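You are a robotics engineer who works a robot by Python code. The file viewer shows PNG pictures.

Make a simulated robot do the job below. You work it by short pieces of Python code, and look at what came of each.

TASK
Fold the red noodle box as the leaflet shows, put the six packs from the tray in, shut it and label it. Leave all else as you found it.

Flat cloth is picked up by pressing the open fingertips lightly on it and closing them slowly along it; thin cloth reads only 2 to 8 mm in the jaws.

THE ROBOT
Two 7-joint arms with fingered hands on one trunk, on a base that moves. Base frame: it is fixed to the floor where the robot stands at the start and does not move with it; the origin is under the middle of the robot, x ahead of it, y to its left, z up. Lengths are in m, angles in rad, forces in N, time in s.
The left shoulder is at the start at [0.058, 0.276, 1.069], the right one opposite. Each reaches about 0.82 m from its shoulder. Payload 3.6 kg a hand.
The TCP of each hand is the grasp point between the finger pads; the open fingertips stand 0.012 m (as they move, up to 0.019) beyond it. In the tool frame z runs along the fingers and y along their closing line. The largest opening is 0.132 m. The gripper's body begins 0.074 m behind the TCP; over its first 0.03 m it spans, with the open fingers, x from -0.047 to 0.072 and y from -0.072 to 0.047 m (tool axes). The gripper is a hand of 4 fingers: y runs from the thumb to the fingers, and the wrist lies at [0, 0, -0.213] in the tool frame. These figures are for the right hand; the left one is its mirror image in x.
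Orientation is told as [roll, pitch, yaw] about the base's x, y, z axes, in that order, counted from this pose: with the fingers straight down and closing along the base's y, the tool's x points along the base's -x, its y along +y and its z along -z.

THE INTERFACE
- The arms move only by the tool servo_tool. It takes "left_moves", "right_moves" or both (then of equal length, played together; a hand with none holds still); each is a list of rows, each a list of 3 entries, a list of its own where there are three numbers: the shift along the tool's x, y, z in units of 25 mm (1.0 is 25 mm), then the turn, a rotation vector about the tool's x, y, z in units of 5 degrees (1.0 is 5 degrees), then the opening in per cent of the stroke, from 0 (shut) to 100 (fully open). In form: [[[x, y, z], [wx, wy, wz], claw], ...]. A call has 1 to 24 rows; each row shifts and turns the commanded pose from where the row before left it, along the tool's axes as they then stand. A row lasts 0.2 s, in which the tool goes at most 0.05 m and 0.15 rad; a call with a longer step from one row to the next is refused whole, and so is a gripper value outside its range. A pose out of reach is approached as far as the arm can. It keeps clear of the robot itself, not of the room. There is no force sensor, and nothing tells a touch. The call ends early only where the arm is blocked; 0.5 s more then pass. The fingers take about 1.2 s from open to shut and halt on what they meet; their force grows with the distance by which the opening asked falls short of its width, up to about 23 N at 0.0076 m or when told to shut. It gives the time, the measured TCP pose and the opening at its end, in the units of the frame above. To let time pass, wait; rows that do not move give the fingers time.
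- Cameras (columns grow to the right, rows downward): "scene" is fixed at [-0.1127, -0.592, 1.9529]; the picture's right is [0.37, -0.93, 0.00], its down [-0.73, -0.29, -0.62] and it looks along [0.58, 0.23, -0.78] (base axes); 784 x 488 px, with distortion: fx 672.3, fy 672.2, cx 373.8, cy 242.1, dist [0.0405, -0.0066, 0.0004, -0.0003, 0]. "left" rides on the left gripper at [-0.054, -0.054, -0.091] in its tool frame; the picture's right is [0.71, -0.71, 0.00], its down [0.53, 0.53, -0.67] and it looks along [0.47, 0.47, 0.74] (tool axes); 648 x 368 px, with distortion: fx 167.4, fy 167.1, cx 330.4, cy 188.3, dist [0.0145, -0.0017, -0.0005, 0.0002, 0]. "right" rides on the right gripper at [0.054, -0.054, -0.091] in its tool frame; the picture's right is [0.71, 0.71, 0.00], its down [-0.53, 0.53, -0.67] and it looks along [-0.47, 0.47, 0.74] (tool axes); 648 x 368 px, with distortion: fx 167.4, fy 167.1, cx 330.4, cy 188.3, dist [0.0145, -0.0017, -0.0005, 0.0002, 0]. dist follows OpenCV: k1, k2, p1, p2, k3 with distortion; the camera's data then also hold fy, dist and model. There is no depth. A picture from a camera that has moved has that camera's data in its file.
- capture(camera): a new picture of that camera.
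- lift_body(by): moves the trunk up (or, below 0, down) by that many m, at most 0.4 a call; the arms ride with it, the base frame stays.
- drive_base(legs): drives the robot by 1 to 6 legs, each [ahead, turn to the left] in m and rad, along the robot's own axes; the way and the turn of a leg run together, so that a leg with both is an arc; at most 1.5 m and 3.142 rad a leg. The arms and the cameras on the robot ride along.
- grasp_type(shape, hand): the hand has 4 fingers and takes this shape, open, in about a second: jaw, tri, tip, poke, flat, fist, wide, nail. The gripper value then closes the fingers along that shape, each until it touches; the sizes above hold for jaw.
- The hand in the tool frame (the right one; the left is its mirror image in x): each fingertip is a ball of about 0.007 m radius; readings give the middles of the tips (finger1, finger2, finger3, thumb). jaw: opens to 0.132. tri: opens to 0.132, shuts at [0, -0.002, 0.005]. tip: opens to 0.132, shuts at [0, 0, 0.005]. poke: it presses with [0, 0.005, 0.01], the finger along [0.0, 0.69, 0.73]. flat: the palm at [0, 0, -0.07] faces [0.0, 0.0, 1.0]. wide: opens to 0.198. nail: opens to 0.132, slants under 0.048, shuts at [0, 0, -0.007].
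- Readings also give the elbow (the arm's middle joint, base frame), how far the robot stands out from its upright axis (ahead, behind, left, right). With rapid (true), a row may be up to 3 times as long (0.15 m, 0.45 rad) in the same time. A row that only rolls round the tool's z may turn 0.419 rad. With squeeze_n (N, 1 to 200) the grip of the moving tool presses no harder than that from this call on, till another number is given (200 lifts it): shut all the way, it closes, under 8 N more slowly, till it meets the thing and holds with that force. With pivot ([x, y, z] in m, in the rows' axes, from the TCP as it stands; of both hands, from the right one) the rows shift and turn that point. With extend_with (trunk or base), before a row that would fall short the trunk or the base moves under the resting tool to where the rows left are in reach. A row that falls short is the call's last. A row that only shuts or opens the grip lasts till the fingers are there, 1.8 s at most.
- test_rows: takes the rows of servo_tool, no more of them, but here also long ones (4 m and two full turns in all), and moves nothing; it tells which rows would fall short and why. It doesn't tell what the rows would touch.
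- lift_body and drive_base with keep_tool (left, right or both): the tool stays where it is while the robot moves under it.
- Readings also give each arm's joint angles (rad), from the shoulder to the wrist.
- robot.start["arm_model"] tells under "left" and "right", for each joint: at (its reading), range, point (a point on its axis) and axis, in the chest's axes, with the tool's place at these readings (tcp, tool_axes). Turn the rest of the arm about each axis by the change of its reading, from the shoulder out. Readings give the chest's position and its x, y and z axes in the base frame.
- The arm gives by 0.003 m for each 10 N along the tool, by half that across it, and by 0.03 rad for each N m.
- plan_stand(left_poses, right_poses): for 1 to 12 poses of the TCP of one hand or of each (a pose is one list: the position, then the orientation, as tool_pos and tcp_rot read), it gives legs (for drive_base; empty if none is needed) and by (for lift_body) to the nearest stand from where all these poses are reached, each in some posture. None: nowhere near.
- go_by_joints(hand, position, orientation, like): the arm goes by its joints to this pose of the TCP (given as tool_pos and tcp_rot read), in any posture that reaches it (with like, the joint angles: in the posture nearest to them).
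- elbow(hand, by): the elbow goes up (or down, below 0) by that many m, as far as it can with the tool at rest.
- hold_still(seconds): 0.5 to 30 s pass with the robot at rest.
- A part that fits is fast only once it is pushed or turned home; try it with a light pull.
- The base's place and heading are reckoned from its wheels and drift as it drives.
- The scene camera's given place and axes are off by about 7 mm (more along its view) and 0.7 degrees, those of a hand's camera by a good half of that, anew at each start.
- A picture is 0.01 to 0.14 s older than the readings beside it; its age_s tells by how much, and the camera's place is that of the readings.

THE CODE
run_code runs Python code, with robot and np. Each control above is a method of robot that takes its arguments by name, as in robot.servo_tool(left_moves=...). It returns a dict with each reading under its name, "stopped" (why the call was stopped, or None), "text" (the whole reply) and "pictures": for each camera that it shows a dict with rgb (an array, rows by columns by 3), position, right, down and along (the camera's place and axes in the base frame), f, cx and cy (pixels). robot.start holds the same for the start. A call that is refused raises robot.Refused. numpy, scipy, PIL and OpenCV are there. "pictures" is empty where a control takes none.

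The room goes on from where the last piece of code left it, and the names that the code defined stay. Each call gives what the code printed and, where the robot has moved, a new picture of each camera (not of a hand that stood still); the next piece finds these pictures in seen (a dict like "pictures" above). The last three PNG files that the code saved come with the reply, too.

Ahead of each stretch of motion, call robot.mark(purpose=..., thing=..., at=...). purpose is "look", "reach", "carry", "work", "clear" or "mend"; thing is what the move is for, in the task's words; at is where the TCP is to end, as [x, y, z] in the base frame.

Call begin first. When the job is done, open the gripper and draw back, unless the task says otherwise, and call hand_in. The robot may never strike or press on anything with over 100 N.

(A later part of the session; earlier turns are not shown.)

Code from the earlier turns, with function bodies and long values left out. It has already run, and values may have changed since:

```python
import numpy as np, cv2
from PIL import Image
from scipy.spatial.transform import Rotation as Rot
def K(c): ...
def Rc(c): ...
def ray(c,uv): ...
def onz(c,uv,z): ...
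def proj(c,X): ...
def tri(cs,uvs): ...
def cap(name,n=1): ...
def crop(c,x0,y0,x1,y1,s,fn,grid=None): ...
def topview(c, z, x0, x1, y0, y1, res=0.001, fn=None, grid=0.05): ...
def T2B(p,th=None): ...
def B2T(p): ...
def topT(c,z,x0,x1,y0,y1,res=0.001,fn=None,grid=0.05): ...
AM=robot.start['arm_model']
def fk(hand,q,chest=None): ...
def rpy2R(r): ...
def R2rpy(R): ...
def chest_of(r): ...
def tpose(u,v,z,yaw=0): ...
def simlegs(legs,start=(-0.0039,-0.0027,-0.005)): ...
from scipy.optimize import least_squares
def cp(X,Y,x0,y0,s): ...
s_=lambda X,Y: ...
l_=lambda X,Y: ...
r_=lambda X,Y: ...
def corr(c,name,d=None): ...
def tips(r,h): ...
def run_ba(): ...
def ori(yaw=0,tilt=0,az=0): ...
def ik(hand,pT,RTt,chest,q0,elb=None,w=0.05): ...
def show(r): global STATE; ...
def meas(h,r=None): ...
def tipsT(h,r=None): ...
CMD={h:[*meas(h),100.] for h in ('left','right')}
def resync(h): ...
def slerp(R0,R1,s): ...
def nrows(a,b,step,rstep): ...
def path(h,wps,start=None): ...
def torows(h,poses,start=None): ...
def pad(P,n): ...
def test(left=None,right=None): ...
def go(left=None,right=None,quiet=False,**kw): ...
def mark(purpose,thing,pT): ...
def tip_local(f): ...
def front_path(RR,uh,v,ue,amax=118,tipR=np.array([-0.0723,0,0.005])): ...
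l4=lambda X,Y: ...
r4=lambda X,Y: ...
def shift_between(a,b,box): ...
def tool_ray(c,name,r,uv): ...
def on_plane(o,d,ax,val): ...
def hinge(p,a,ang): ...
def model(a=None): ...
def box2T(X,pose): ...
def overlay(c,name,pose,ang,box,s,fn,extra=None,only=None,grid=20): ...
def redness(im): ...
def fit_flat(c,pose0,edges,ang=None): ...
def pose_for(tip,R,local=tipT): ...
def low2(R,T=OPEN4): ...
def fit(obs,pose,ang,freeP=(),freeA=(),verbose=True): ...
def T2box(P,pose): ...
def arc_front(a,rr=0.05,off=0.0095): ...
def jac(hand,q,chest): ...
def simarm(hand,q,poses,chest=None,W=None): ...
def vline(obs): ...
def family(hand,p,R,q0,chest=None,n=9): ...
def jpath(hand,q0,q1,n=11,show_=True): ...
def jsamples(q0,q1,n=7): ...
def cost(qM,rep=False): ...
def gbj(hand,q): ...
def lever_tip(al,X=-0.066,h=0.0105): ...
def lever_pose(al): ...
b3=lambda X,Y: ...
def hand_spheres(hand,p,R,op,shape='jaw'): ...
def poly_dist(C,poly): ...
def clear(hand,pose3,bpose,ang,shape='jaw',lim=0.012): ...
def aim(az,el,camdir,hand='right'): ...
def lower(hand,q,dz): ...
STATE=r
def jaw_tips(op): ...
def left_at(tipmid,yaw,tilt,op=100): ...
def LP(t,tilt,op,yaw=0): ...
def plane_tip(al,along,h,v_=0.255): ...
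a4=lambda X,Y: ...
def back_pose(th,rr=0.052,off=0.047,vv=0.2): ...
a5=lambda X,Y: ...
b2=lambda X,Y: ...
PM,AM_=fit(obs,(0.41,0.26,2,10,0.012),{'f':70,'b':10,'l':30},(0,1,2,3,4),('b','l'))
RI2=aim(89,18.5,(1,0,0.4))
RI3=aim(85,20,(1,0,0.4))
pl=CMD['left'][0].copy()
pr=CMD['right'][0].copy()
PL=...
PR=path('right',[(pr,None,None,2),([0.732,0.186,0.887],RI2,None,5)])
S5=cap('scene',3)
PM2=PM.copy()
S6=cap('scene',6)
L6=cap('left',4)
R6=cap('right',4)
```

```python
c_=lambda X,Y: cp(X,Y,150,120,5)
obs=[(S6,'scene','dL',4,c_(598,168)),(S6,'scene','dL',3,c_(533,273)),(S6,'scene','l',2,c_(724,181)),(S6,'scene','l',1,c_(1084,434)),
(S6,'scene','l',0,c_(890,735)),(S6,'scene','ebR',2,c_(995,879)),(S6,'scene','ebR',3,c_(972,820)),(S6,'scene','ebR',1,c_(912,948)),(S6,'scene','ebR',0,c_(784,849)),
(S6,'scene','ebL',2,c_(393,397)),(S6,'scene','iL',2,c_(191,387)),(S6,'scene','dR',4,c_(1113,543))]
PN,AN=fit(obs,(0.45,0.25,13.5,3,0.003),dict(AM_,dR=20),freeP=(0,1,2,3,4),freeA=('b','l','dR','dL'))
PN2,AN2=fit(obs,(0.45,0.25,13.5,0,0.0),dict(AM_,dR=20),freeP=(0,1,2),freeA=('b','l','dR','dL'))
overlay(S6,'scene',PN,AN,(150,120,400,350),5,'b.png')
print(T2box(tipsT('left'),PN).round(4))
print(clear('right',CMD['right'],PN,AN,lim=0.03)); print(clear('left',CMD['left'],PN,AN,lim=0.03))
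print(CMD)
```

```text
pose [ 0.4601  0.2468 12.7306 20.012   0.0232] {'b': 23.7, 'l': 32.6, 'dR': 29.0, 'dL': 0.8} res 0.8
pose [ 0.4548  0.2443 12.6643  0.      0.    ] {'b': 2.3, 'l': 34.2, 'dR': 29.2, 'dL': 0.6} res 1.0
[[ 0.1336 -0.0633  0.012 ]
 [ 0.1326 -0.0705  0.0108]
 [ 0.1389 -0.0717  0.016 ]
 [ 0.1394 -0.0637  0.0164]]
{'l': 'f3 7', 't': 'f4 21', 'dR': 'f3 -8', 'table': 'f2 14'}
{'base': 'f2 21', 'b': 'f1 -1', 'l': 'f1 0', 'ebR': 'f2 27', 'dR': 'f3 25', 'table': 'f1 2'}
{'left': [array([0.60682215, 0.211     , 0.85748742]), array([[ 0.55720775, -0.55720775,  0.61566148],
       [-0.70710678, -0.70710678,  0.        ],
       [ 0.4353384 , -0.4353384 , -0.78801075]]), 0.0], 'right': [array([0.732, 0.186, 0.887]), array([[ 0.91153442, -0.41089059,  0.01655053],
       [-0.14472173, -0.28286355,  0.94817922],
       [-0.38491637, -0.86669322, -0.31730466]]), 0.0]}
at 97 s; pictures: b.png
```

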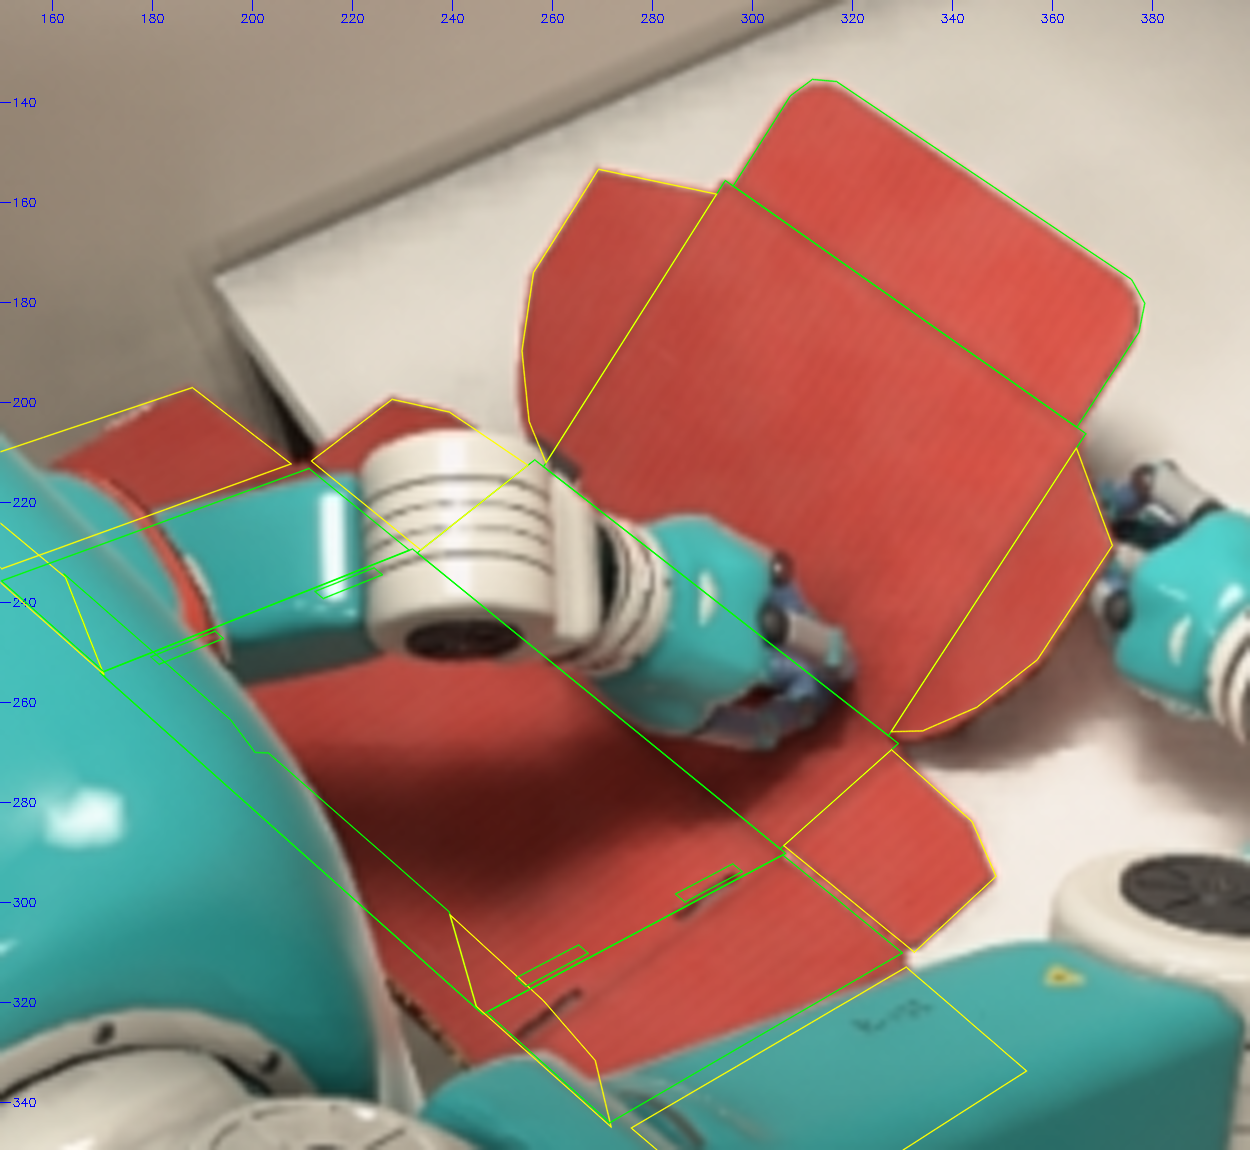

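```python
obs2=obs+[(S6,'scene','sRa',2,c_(738,880)),(S6,'scene','sRa',3,c_(682,922)),(S6,'scene','sRb',3,c_(583,996)),(S6,'scene','sRb',2,c_(521,1040)),(S6,'scene','iL',('e',1),c_(55,466))]
PN,AN=fit(obs2,tuple(PN2),AN2,freeP=(0,1,2,3,4),freeA=('b','l','dR','dL'))
overlay(S6,'scene',PN,AN,(150,120,400,350),5,'b.png')
print(T2box(tipsT('left'),PN).round(4))
print(clear('right',CMD['right'],PN,AN,lim=0.03)); print(clear('left',CMD['left'],PN,AN,lim=0.03))
M=model(AN)
for k in ('base','b','l','f','iL','iR'): print(k,box2T(M[k],PN).round(3).tolist())
```

```text
pose [4.55700e-01 2.45500e-01 1.26694e+01 6.39780e+00 6.60000e-03] {'b': 9.5, 'l': 33.4, 'dR': 29.0, 'dL': 0.8} res 0.9
[[ 0.1383 -0.0629  0.012 ]
 [ 0.1373 -0.07    0.0108]
 [ 0.1436 -0.0712  0.016 ]
 [ 0.1441 -0.0632  0.0164]]
{'l': 'f3 7', 't': 'f4 21', 'dR': 'f3 -7', 'table': 'f2 14'}
{'base': 'f2 20', 'b': 'f1 -2', 'l': 'f1 -0', 'ebR': 'f2 27', 'dR': 'f3 25', 'table': 'f1 2'}
base [[0.405, 0.115, 0.858], [0.557, 0.149, 0.84], [0.506, 0.376, 0.84], [0.354, 0.342, 0.858]]
b [[0.556, 0.152, 0.84], [0.622, 0.167, 0.844], [0.572, 0.387, 0.844], [0.507, 0.373, 0.84]]
l [[0.62, 0.173, 0.844], [0.736, 0.199, 0.932], [0.689, 0.408, 0.932], [0.573, 0.382, 0.844]]
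f [[0.405, 0.118, 0.858], [0.39, 0.115, 0.921], [0.367, 0.214, 0.921], [0.367, 0.226, 0.911], [0.363, 0.236, 0.921], [0.34, 0.335, 0.921], [0.355, 0.339, 0.858]]
iL [[0.344, 0.416, 0.857], [0.331, 0.481, 0.857], [0.467, 0.512, 0.841], [0.484, 0.447, 0.841]]
iR [[0.428, 0.044, 0.857], [0.444, -0.021, 0.857], [0.58, 0.01, 0.841], [0.567, 0.075, 0.841]]
at 97 s; pictures: b.png
```

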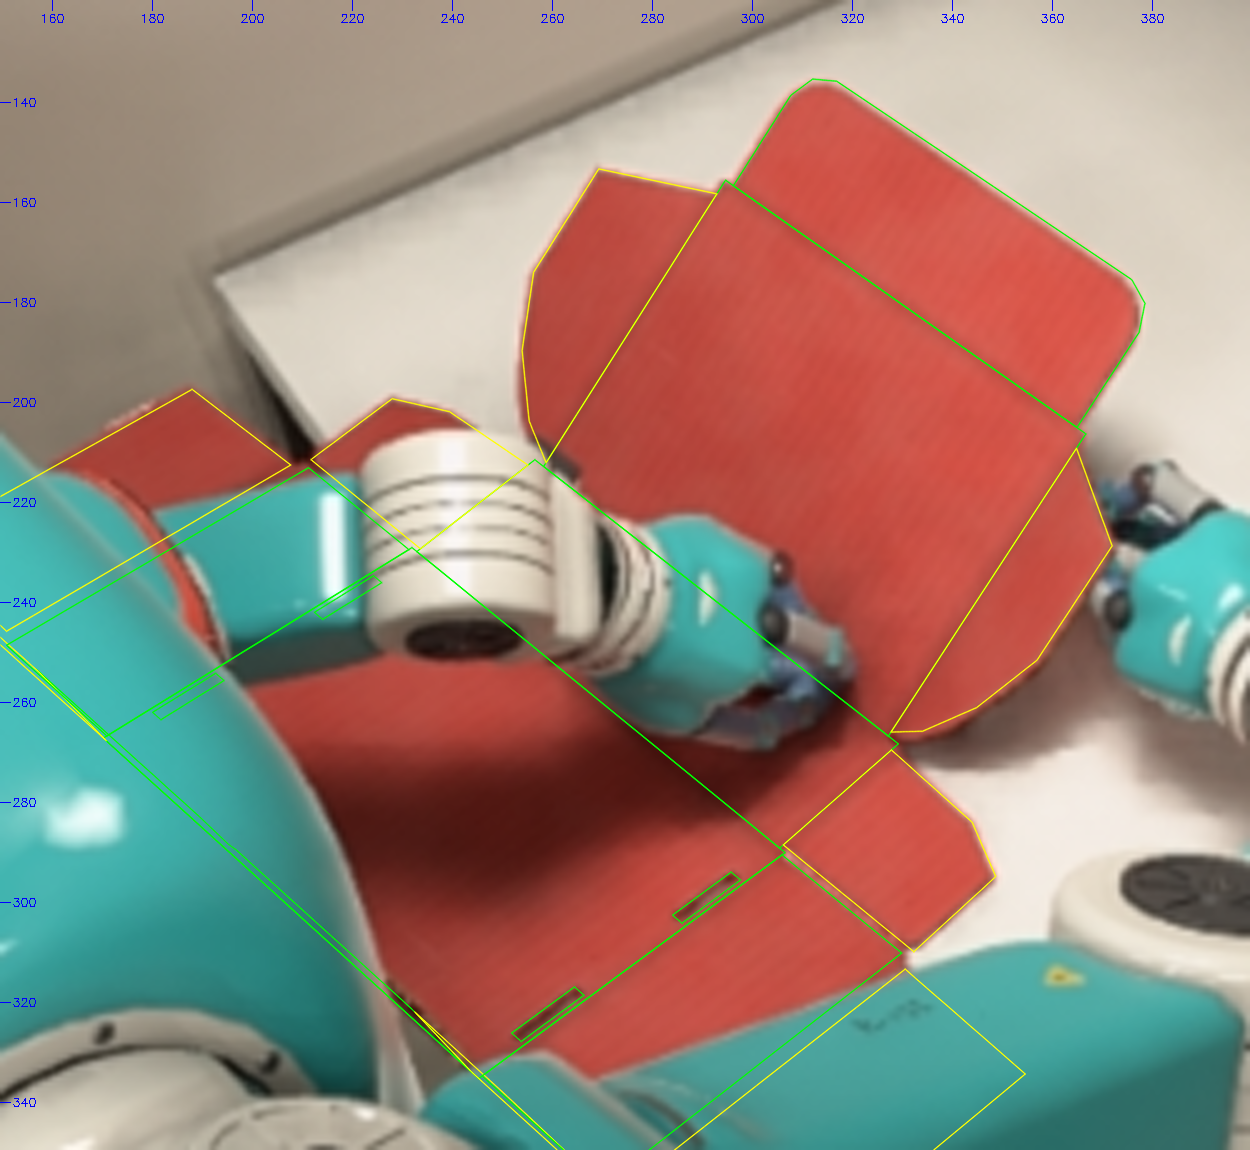

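```python
print(tipsT('left').round(4)); print(STATE['left_fingertips'])
print(CMD['left'][0]+low2(CMD['left'][1],jaw_tips(0)))
```

```text
[[0.6044 0.2145 0.8543]
 [0.605  0.2073 0.8531]
 [0.6114 0.2075 0.8583]
 [0.6102 0.2154 0.8587]]
[[-0.0053, 0.0, 0.0046], [-0.0004, 0.0053, 0.0059], [0.0053, -0.0007, 0.0057], [-0.0008, -0.0058, 0.0046]]
[0.606  0.211  0.8505]
at 97 s; pictures: none, as the robot has not moved
```

```python
t0=box2T([0.140,0.005,0],(PN[0],PN[1],PN[2])); t0[2]=0.8495
tc=CMD['left'][0]+low2(CMD['left'][1],jaw_tips(0))
def seqL(keys):
    """keys: (tipmid,yaw,tilt,op,nrows); the first is the start"""
    out=[]
    for a,b in zip(keys[:-1],keys[1:]):
        for i in range(1,b[4]+1):
            s=i/b[4]; v=[np.array(x,float)+(np.array(y,float)-np.array(x,float))*s for x,y in zip(a[:4],b[:4])]
            p,R=left_at(v[0],float(v[1]),float(v[2]),float(v[3])); out.append((p,R,float(v[3])))
    return out
t1=np.array([0.640,0.274,0.8480])
PL=seqL([(tc,0,38,0,0),(t0,12.7,42,80,10),(t1,0,42,80,8)])
RI4=aim(80,22,(1,0,0.4))
PR=path('right',[((0.762,0.085,0.912),RI4,0,7)])
print(t0)
for q,e in simarm('left',STATE['left_joint angles'],PL)[::4]: print(q.round(2),e.round(3))
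for q,e in simarm('right',STATE['right_joint angles'],PR)[::3]: print(q.round(2),e.round(3))
for P in PL[:10:3]: print(clear('left',P,PN,AN,lim=0.01))
for P in PR[::2]: print(clear('right',P,PN,AN,lim=0.02))
print(clear('right',PR[-1],(0.535,0.27,0),dict(f=70,b=12,l=25,dR=15),lim=0.04))
test(PL,PR)
```

```text
[0.59119302 0.28108183 0.8495    ]
[ 0.14  0.05 -0.67  1.78 -0.25 -1.3  -1.76] [0.236 0.368 0.973]
[ 0.13  0.06 -0.62  1.82 -0.29 -1.31 -1.72] [0.232 0.374 0.973]
[ 0.11  0.08 -0.57  1.86 -0.32 -1.32 -1.69] [0.229 0.38  0.972]
[ 0.17  0.11 -0.55  1.82 -0.24 -1.28 -1.74] [0.244 0.39  0.976]
[ 0.24  0.14 -0.54  1.74 -0.12 -1.22 -1.82] [0.267 0.401 0.983]
[ 1.06  0.31 -1.66  0.69  0.22  0.73 -1.76] [ 0.544 -0.17   1.133]
[ 1.06  0.48 -1.64  0.91  0.23  0.62 -1.79] [ 0.552 -0.221  1.149]
[ 1.05  0.62 -1.63  1.04  0.24  0.55 -1.8 ] [ 0.552 -0.261  1.165]
{'b': 'f1 -2', 'l': 'f1 -1', 'table': 'f1 2'}
{'b': 'f1 -2', 'l': 'f1 -2', 'table': 'f1 2'}
{'b': 'f1 -2', 'l': 'f1 -2', 'table': 'f1 2'}
{'b': 'f2 -3', 'l': 'f2 -1', 'table': 'f1 2'}
{'l': 'f3 19', 'dR': 'f3 -3', 'table': 'f2 18'}
{'dR': 'f3 10'}
{}
{}
{'dR': 'f3 13', 'packs': 'body 30'}
left 18 every row is in reach
left 
right 7 every row is in reach
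right
at 97 s; pictures: scene
```

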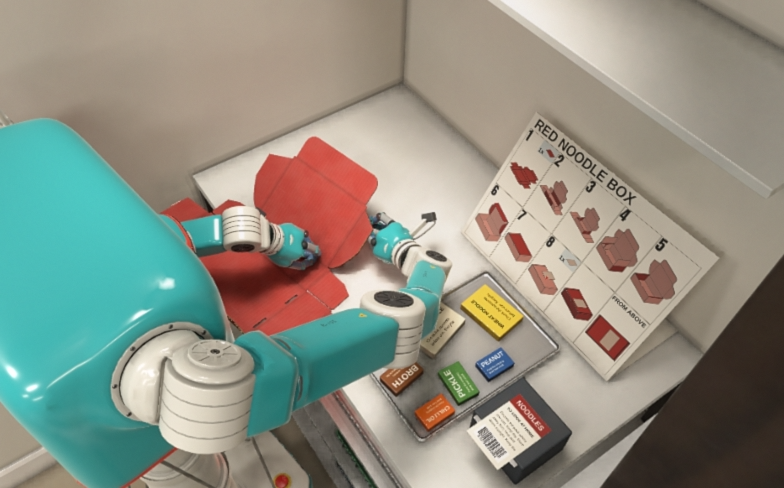

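```python
mark('mend','red noodle box',PL[-1][0])
r=go(PL,PR)
print(tipsT('left').round(4))
S7=cap('scene',4)
overlay(S7,'scene',(0.497,0.274,0,3,0.003),dict(f=70,b=6,l=25,dR=15),(150,100,420,350),5,'b.png')
```

```text
left p [0.6682 0.2736 0.8836] z [ 0.66  0.01 -0.75] y [-0.53 -0.71 -0.47] open 0.106 elb [0.274 0.402 0.982] q [ 0.27  0.14 -0.54  1.74 -0.09 -1.24 -1.84]
right p [0.7645 0.0832 0.9127] z [ 0.17  0.91 -0.37] y [-0.41 -0.28 -0.87] open 0.0 elb [ 0.555 -0.263  1.167] q [ 1.06  0.63 -1.64  1.05  0.26  0.55 -1.82]
chest [0.195 0.081 1.279] t 101.3
left joints allow a turn about the tool's z of [3.316, -0.873]
right joints allow a turn about the tool's z of [5.236, -1.745]
 err left [ 0.1 -0.4  3.6] [0.5 0.5 0.3]
 err right [ 2.5 -1.8  0.7] [ 0.3 -0.1 -0.2]
[[0.64   0.3156 0.8524]
 [0.6404 0.2313 0.8516]
 [0.7038 0.2316 0.9065]
 [0.7028 0.3155 0.9076]]
at 101 s; pictures: scene, right, left, b.png
```

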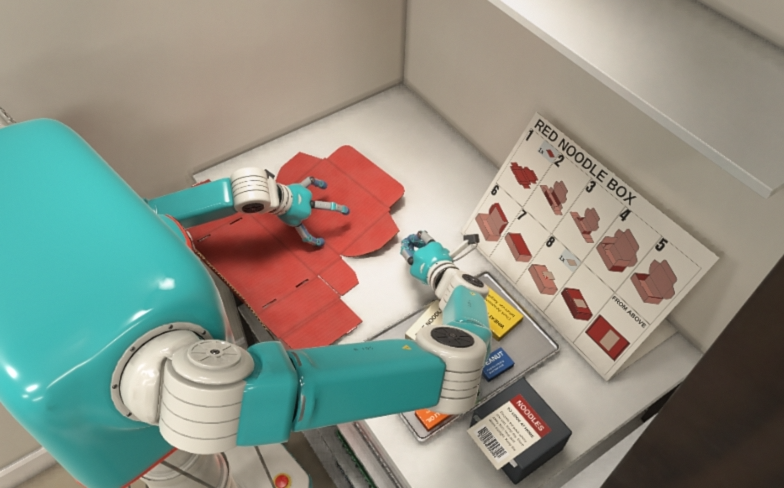

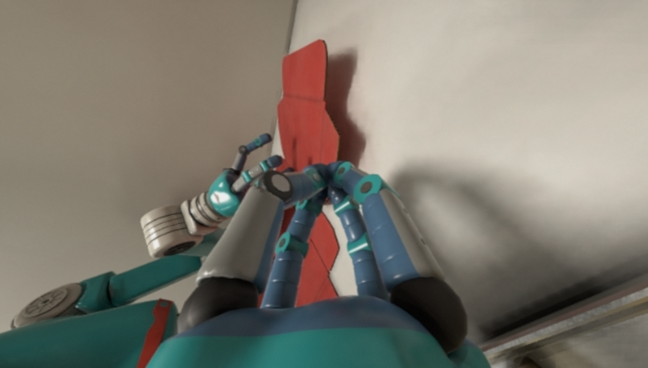

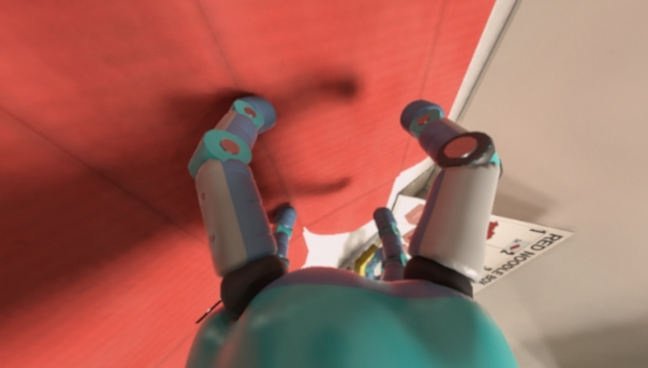

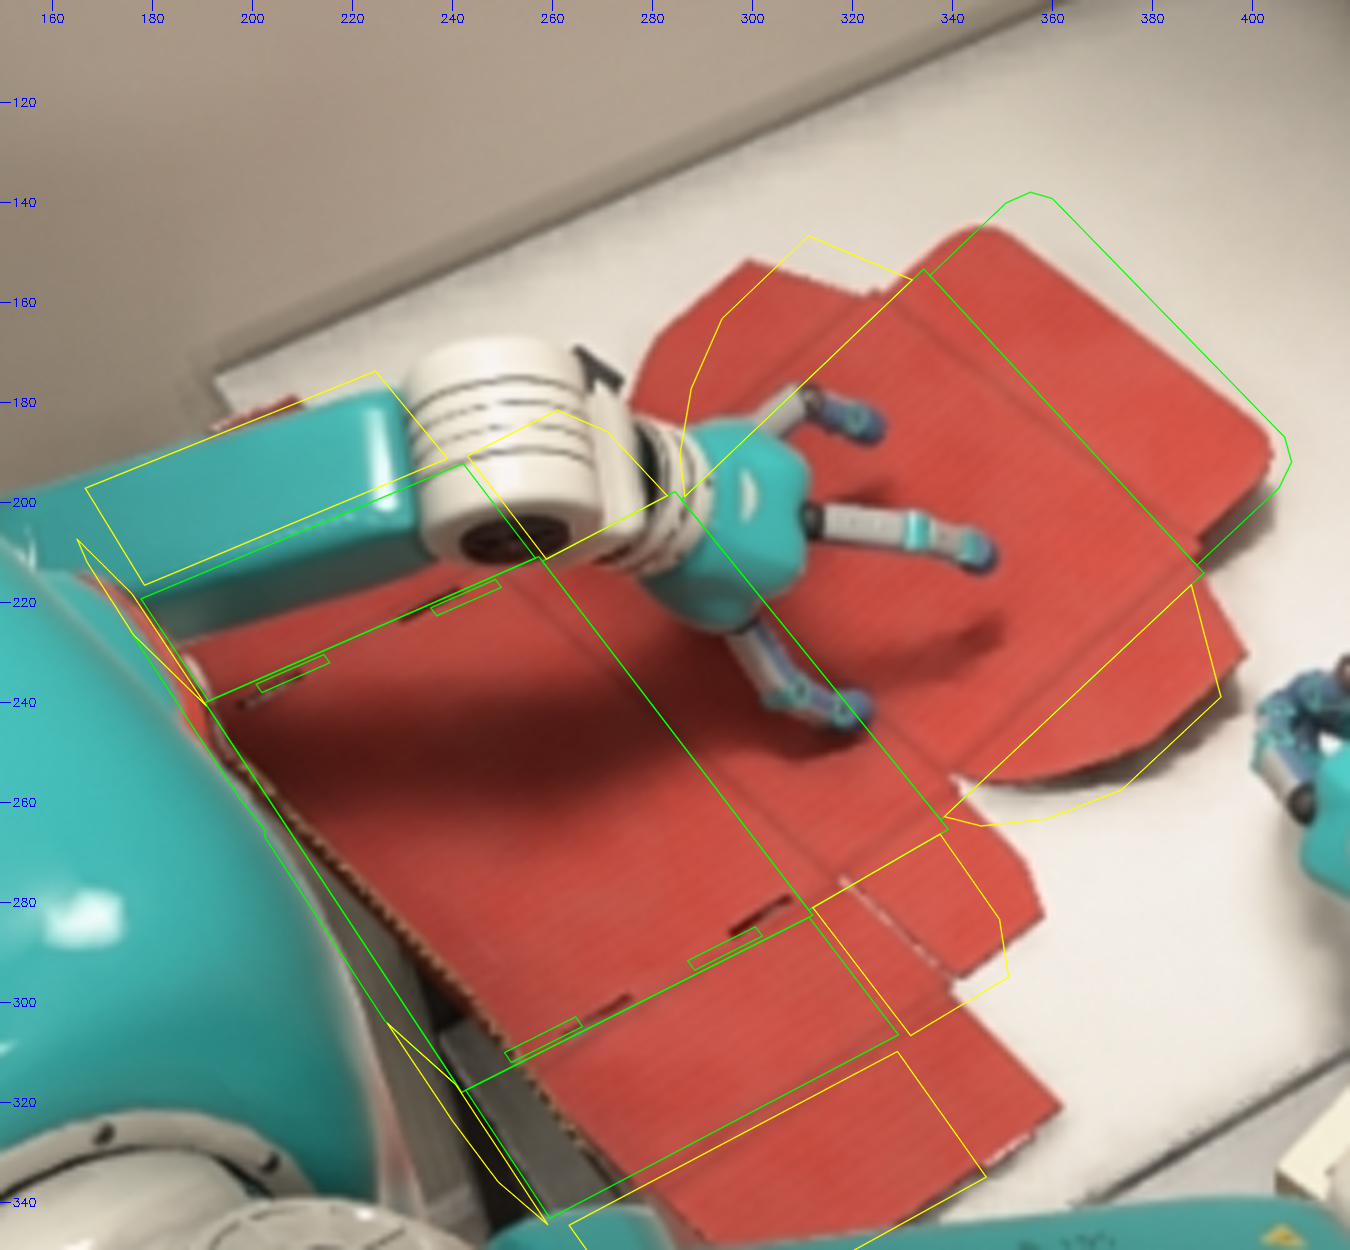

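```python
c_=lambda X,Y: cp(X,Y,150,100,5)
obs=[(S7,'scene','dL',4,c_(748,258)),(S7,'scene','l',2,c_(876,288)),(S7,'scene','l',1,c_(1200,549)),(S7,'scene','l',0,c_(948,772)),
(S7,'scene','ebR',2,c_(1045,914)),(S7,'scene','ebR',3,c_(1026,862)),(S7,'scene','ebR',1,c_(962,980)),(S7,'scene','ebR',0,c_(838,875)),(S7,'scene','dR',4,c_(1248,654)),
(S7,'scene','iR',2,c_(1063,1106)),(S7,'scene','sRa',2,c_(793,902)),(S7,'scene','sRa',3,c_(734,936)),(S7,'scene','sRb',3,c_(633,1000)),(S7,'scene','sLb',2,c_(238,704)),(S7,'scene','sLa',2,c_(458,587)),
(S7,'scene','f',('e',1),c_(500,1035)),(S7,'scene','f',('e',4),c_(240,770))]
PN,AN=fit(obs,(0.5,0.27,7,3,0.003),dict(f=70,b=6,l=15,dR=15),freeP=(0,1,2,3,4),freeA=('b','l','dR','f'))
overlay(S7,'scene',PN,AN,(150,100,420,350),5,'b.png')
print(T2box(tipsT('left'),PN).round(4))
M=model(AN)
for k in ('base','b','l','iL','iR'): print(k,box2T(M[k],PN).round(3).tolist())
```

```text
pose [5.0020e-01 2.7100e-01 8.7992e+00 7.9522e+00 7.7000e-03] {'b': 9.9, 'l': 9.6, 'dR': 9.1, 'f': 68.8} res 0.6
[[ 0.145   0.0226  0.0101]
 [ 0.1325 -0.0607  0.0093]
 [ 0.1952 -0.0701  0.0642]
 [ 0.207   0.0129  0.0653]]
base [[0.441, 0.145, 0.861], [0.594, 0.168, 0.839], [0.559, 0.398, 0.839], [0.406, 0.374, 0.861]]
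b [[0.594, 0.171, 0.839], [0.66, 0.182, 0.841], [0.626, 0.405, 0.841], [0.559, 0.394, 0.839]]
l [[0.659, 0.187, 0.841], [0.803, 0.21, 0.871], [0.77, 0.421, 0.871], [0.627, 0.399, 0.841]]
iL [[0.401, 0.448, 0.86], [0.392, 0.515, 0.86], [0.529, 0.536, 0.84], [0.541, 0.47, 0.84]]
iR [[0.459, 0.072, 0.86], [0.471, 0.006, 0.86], [0.608, 0.027, 0.84], [0.6, 0.094, 0.84]]
at 101 s; pictures: b.png
```

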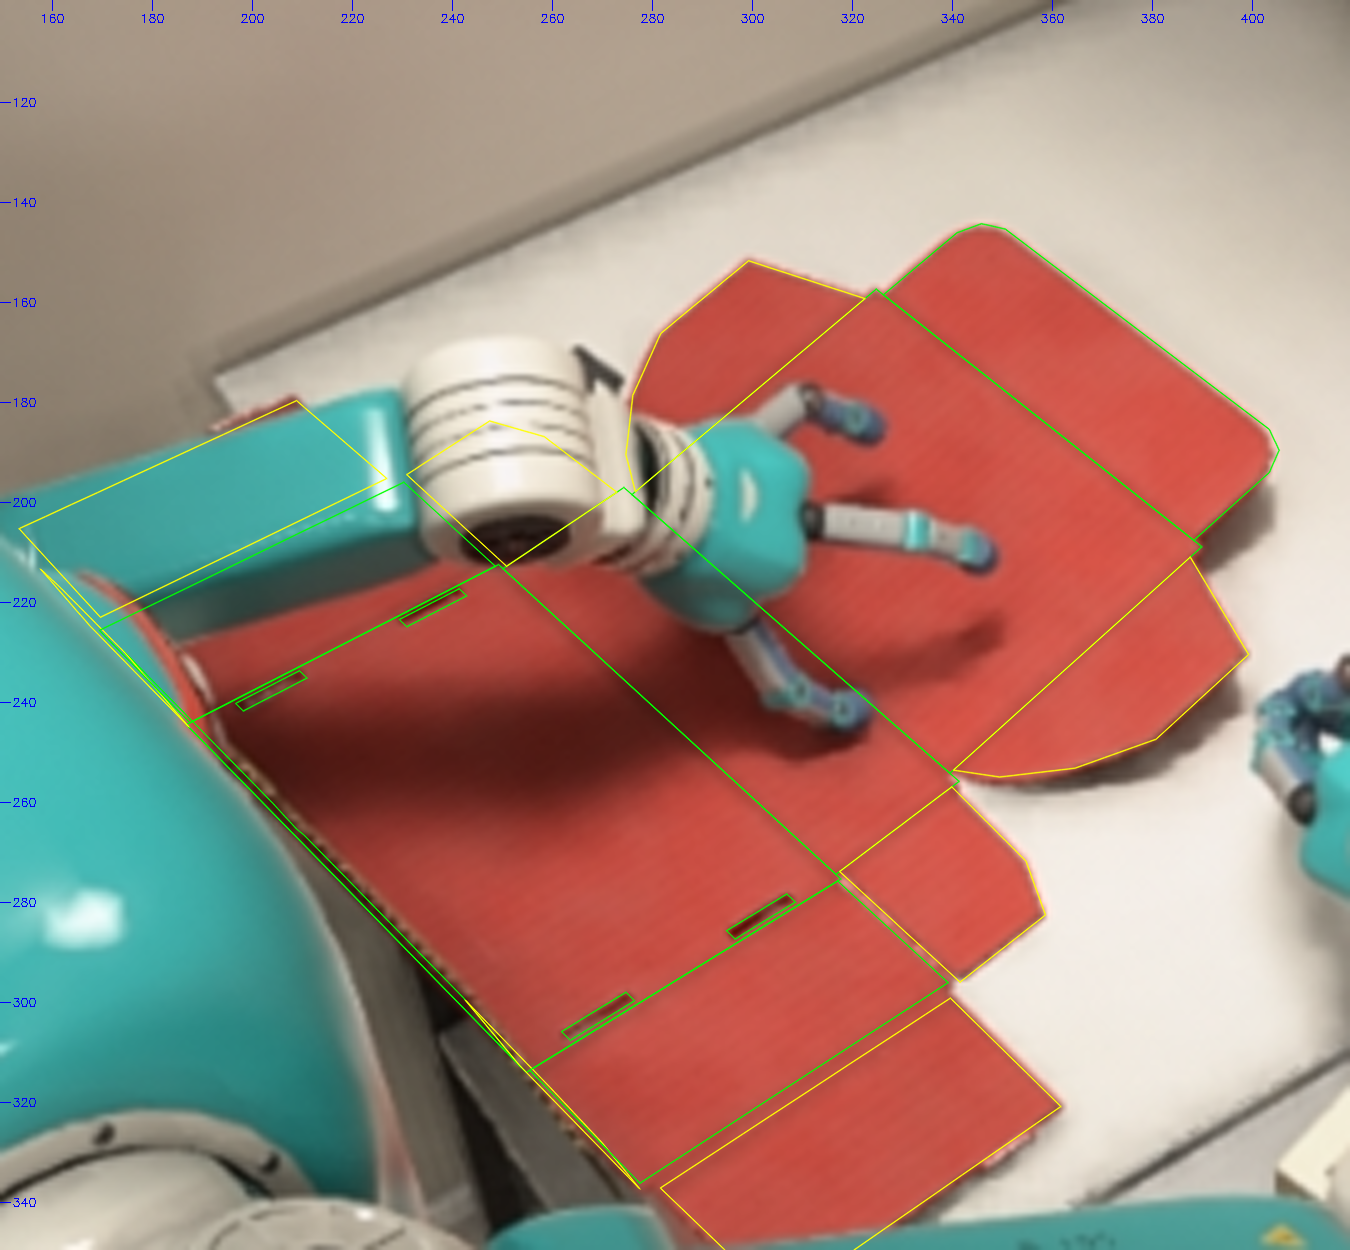

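```python
def pdist(C,poly):
    n=np.cross(poly[1]-poly[0],poly[-1]-poly[0]); n/=np.linalg.norm(n)
    h=(C-poly[0])@n; E=np.roll(poly,-1,0)-poly; D=C[:,None,:]-poly[None]
    t=np.clip((D*E).sum(2)/(E*E).sum(1),0,1); de=np.linalg.norm(D-t[...,None]*E,axis=2).min(1)
    s=(np.cross(E[None],D)@n); inside=(s>=0).all(1)|(s<=0).all(1)
    return np.where(inside,np.abs(h),de)
def hinge(p,a,ang):
    t=np.radians(ang); c,s=np.cos(t),np.sin(t); x,y,z=a
    K=np.array([[0,-z,y],[z,0,-x],[-y,x,0]],float); R=np.eye(3)+s*K+(1-c)*K@K
    T=np.eye(4); T[:3,:3]=R; p=np.array(p,float); T[:3,3]=p-R@p; return T
KC=dict(f=1,b=1,l=.95,t=.9,efL=.27,efR=.27,ebL=.27,ebR=.27,dL=.62,dR=.62,oL=.68,oR=.68,iL=.32,iR=.32)
K0=0.3
def convex(k,P): return P[[0,1,5,6]] if k=='f' else P
def edge_pts(P,n=4): return np.vstack([np.linspace(a,b,n,endpoint=False) for a,b in zip(P,np.roll(P,-1,0))])
def qsim(steps,pose,ang,rest,free,panels,pairs=(),every=1,sub=2,verbose=True):
    """steps: list of lists of (hand,(p,R,op),shape)"""
    ang=dict(ang); rest=dict(rest); x=np.array([ang.get(k,0.) for k in free],float); log=[]
    kk=np.sqrt(np.array([KC[k] for k in free])*K0); prev=None
    for si,st in enumerate(steps):
        Cs=[];rs=[];nm=[]
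        for h,P,sh in st:
            C,r_,n_=hand_spheres(h,*P,sh); Cs.append(T2box(C,pose)); rs.append(r_); nm+=[h[0]+':'+a for a in n_]
        C1=np.vstack(Cs); rad=np.concatenate(rs)+0.001
        ns=1 if prev is None else max(1,int(np.ceil(np.abs(C1-prev).max()/0.004)))
        for j in range(1,ns+1):
            C=C1 if prev is None else prev+(C1-prev)*j/ns
            r0=np.array([rest.get(k,0.) for k in free])
            M=model(dict(ang,**dict(zip(free,x))))
            near={k:np.where(pdist(C,convex(k,M[k]))-rad<0.03)[0] for k in panels}
            def res(x):
                M=model(dict(ang,**dict(zip(free,x)))); o=[kk*np.radians(x-r0)]
                for k in panels:
                    i=near[k]
                    if len(i): o.append(90*np.maximum(0,rad[i]-pdist(C[i],convex(k,M[k]))))
                    o.append(60*np.minimum(0,M[k][:,2]))
                for a,b in pairs:
                    o.append(60*np.maximum(0,0.0025-pdist(edge_pts(M[a],6),convex(b,M[b]))))
                o.append(0.2*np.maximum(0,x-np.array([190 if k[0]=='i' else 143 for k in free])))
                o.append(0.3*np.radians(x-xp))
                return np.concatenate(o)
            for rep in range(2):
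                xp=x.copy(); x=least_squares(res,x,x_scale=1.0,max_nfev=12,diff_step=None).x
            for k,v in zip(free,x): rest[k]=max(rest.get(k,0.),0.62*(v-(46 if k[0]=='i' else 23)))
        prev=C1; ang.update(zip(free,x)); M=model(ang); con=[]
        for k in panels:
            d=pdist(C1,convex(k,M[k]))-rad; i=d.argmin()
            if d[i]<0.0003: con.append('%s/%s%s'%(k,nm[i],'' if d[i]>-0.002 else '(%.0f)'%(d[i]*1000)))
        log.append(dict(ang))
        if verbose and (si%every==0 or si==len(steps)-1): print(si,{k:int(round(v)) for k,v in zip(free,x)},con)
    return ang,rest,log
BP=(0.545,0.27,2.0)
def Rb(pose): return Rot.from_euler('z',pose[2],degrees=True).as_matrix()
def bpt(X,Y,Z,pose=None): return box2T([X,Y,Z],(pose or BP)[:3])
tp=bpt(0.003,-0.01,0.007); pinP=(*left_at(tp,0,38,0),0)
print(clear('left',pinP,BP,dict(f=69),lim=0.02))
cd=(1,0,0.4)
def wp_back(th,r,off,Y,az,el,n):
    t=np.radians(th); X=0.078+r*np.cos(t)+off*np.sin(t); Z=r*np.sin(t)-off*np.cos(t)
    return (bpt(X,Y,Z),aim(az+BP[2],el,cd),0,n)
W=[(bpt(0.222,-0.175,0.022),aim(76,30,cd),0,4),(bpt(0.222,-0.145,0.022),aim(76,30,cd),0,2),(bpt(0.212,-0.125,0.045),aim(80,24,cd),0,3),(bpt(0.19,-0.10,0.05),aim(85,20,cd),0,3),
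 wp_back(65,0.068,0.042,-0.085,90,18,4),wp_back(90,0.055,0.042,-0.08,93,18,3),wp_back(112,0.052,0.042,-0.08,95,18,3),wp_back(132,0.05,0.040,-0.08,95,15,3)]
PR=path('right',W)
import time; t_=time.time()
a1,r1,lg=qsim([[('right',P,'jaw'),('left',pinP,'jaw')] for P in PR],BP,dict(f=69,b=6,l=9,dR=9),dict(b=6,l=9,dR=9),['b','l','dR','ebR','t'],['b','l','dR','ebR','t'])
print(r1,time.time()-t_)
for P,(q,e) in list(zip(PR,simarm('right',STATE['right_joint angles'],PR)))[::2]: print(P[0].round(3),q.round(2),e.round(3),{k:v for k,v in clear('right',P,BP,{},lim=0.008).items() if k in('table','packs','oR','iR')})
print(np.array(AM['right']['range']).round(2).tolist())
```

```text
{'base': 'f1 -1', 'f': 'body 6', 'table': 'f1 1'}
0 {'b': 6, 'l': 9, 'dR': 9, 'ebR': 0, 't': 0} []
1 {'b': 6, 'l': 9, 'dR': 9, 'ebR': 0, 't': 0} []
2 {'b': 7, 'l': 9, 'dR': 10, 'ebR': 0, 't': 0} ['dR/r:f4']
3 {'b': 7, 'l': 10, 'dR': 10, 'ebR': 0, 't': 0} ['dR/r:f4']
4 {'b': 13, 'l': 13, 'dR': 16, 'ebR': 0, 't': 0} ['dR/r:f4']
5 {'b': 17, 'l': 14, 'dR': 17, 'ebR': 0, 't': 0} ['dR/r:f3']
6 {'b': 20, 'l': 15, 'dR': 21, 'ebR': 0, 't': 0} ['dR/r:f3']
7 {'b': 23, 'l': 17, 'dR': 22, 'ebR': 0, 't': 0} ['dR/r:f3']
8 {'b': 28, 'l': 19, 'dR': 19, 'ebR': 0, 't': 0} ['dR/r:f3']
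9 {'b': 32, 'l': 21, 'dR': 19, 'ebR': 0, 't': 0} ['dR/r:f3']
10 {'b': 36, 'l': 21, 'dR': 17, 'ebR': 0, 't': 0} ['dR/r:f3']
11 {'b': 41, 'l': 21, 'dR': 14, 'ebR': 0, 't': 0} ['dR/r:f3']
12 {'b': 48, 'l': 20, 'dR': 14, 'ebR': 0, 't': 0} ['dR/r:f3']
13 {'b': 55, 'l': 18, 'dR': 13, 'ebR': 0, 't': 0} ['dR/r:f3']
14 {'b': 63, 'l': 16, 'dR': 12, 'ebR': 0, 't': 0} ['l/r:f3', 'dR/r:f3']
15 {'b': 71, 'l': 13, 'dR': 10, 'ebR': 0, 't': 0} ['l/r:f3', 'dR/r:f3']
16 {'b': 78, 'l': 13, 'dR': 9, 'ebR': 0, 't': 0} ['l/r:f3', 'dR/r:f3']
17 {'b': 84, 'l': 15, 'dR': 9, 'ebR': 0, 't': 0} ['l/r:f3', 'dR/r:f3']
18 {'b': 89, 'l': 16, 'dR': 9, 'ebR': 0, 't': 0} ['l/r:f3', 'dR/r:f3']
19 {'b': 93, 'l': 18, 'dR': 9, 'ebR': 0, 't': 0} ['l/r:f3', 'dR/r:f3']
20 {'b': 96, 'l': 20, 'dR': 9, 'ebR': 0, 't': 0} ['l/r:f3', 'dR/r:f3']
21 {'b': 99, 'l': 23, 'dR': 9, 'ebR': 0, 't': 0} ['l/r:f3', 'dR/r:f3']
22 {'b': 105, 'l': 17, 'dR': 9, 'ebR': 7, 't': 0} ['l/r:f3', 'dR/r:f3', 'ebR/r:f2']
23 {'b': 116, 'l': 9, 'dR': 9, 'ebR': 4, 't': 0} ['ebR/r:f2']
24 {'b': 126, 'l': 2, 'dR': 9, 'ebR': 3, 't': -2} ['ebR/r:f2', 't/l:wrist']
{'b': np.float64(63.64299961607401), 'l': 9, 'dR': 9, 'ebR': 0.0, 't': 0.0} 9.918840169906616
[0.765 0.089 0.9  ] [ 1.07  0.59 -1.66  1.01  0.25  0.52 -1.8 ] [ 0.553 -0.251  1.163] {}
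[0.77  0.098 0.876] [ 1.08  0.52 -1.71  0.93  0.24  0.47 -1.77] [ 0.554 -0.229  1.157] {}
[0.772 0.118 0.864] [ 1.09  0.44 -1.74  0.86  0.24  0.44 -1.74] [ 0.554 -0.205  1.152] {'table': 'f2 -1'}
[0.768 0.139 0.872] [ 1.09  0.4  -1.72  0.83  0.24  0.46 -1.74] [ 0.553 -0.193  1.149] {'table': 'f2 5'}
[0.761 0.152 0.887] [ 1.08  0.39 -1.68  0.82  0.25  0.52 -1.77] [ 0.552 -0.191  1.146] {}
[0.746 0.169 0.891] [ 1.07  0.36 -1.66  0.79  0.25  0.59 -1.78] [ 0.549 -0.182  1.14 ] {}
[0.727 0.18  0.891] [ 1.06  0.34 -1.66  0.79  0.25  0.63 -1.79] [ 0.546 -0.178  1.136] {}
[0.704 0.187 0.888] [ 1.05  0.34 -1.67  0.82  0.24  0.66 -1.8 ] [ 0.544 -0.178  1.132] {}
[0.684 0.191 0.89 ] [ 1.05  0.35 -1.68  0.89  0.23  0.65 -1.81] [ 0.545 -0.183  1.133] {}
[0.668 0.194 0.897] [ 1.06  0.39 -1.68  0.98  0.23  0.62 -1.81] [ 0.548 -0.191  1.14 ] {}
[0.653 0.194 0.903] [ 1.07  0.42 -1.69  1.08  0.22  0.58 -1.81] [ 0.551 -0.201  1.144] {}
[0.637 0.193 0.906] [ 1.05  0.45 -1.67  1.15  0.22  0.56 -1.84] [ 0.549 -0.211  1.142] {}
[0.622 0.193 0.906] [ 1.    0.46 -1.64  1.2   0.22  0.54 -1.89] [ 0.543 -0.22   1.133] {}
[[-1.15, 2.97], [-0.4, 2.57], [-2.57, 2.57], [0.03, 2.51], [-2.86, 2.86], [-2.01, 2.01], [-3.0, 3.0]]
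at 101 s; pictures: none, as the robot has not moved
```

```python
t2=np.array([0.686,0.268,0.8480])
PL=seqL([(t1,0,42,80,0),(t2,-8,42,80,7)])
mark('mend','red noodle box',PL[-1][0])
r=go(PL)
print(tipsT('left').round(4))
S8=cap('scene',4)
overlay(S8,'scene',(0.545,0.268,5,8,0.008),AN,(160,100,440,350),5,'b.png')
```

```text
left p [0.7133 0.2641 0.8836] z [ 0.66 -0.08 -0.75] y [-0.62 -0.63 -0.47] open 0.105 elb [0.317 0.407 1.006] q [ 0.41  0.16 -0.52  1.56  0.08 -1.13 -1.97]
right p [0.7643 0.0833 0.9128] z [ 0.17  0.91 -0.37] y [-0.41 -0.28 -0.87] open 0.0 elb [ 0.553 -0.261  1.166] q [ 1.06  0.63 -1.64  1.05  0.26  0.55 -1.82]
chest [0.194 0.081 1.279] t 103.1
left joints allow a turn about the tool's z of [3.316, -0.873]
 err left [-0.5 -0.   3.6] [0.4 0.5 0.3]
[[0.6918 0.3083 0.853 ]
 [0.6805 0.2254 0.8514]
 [0.7427 0.2176 0.9065]
 [0.7534 0.3008 0.9075]]
at 103 s; pictures: scene, left, b.png
```

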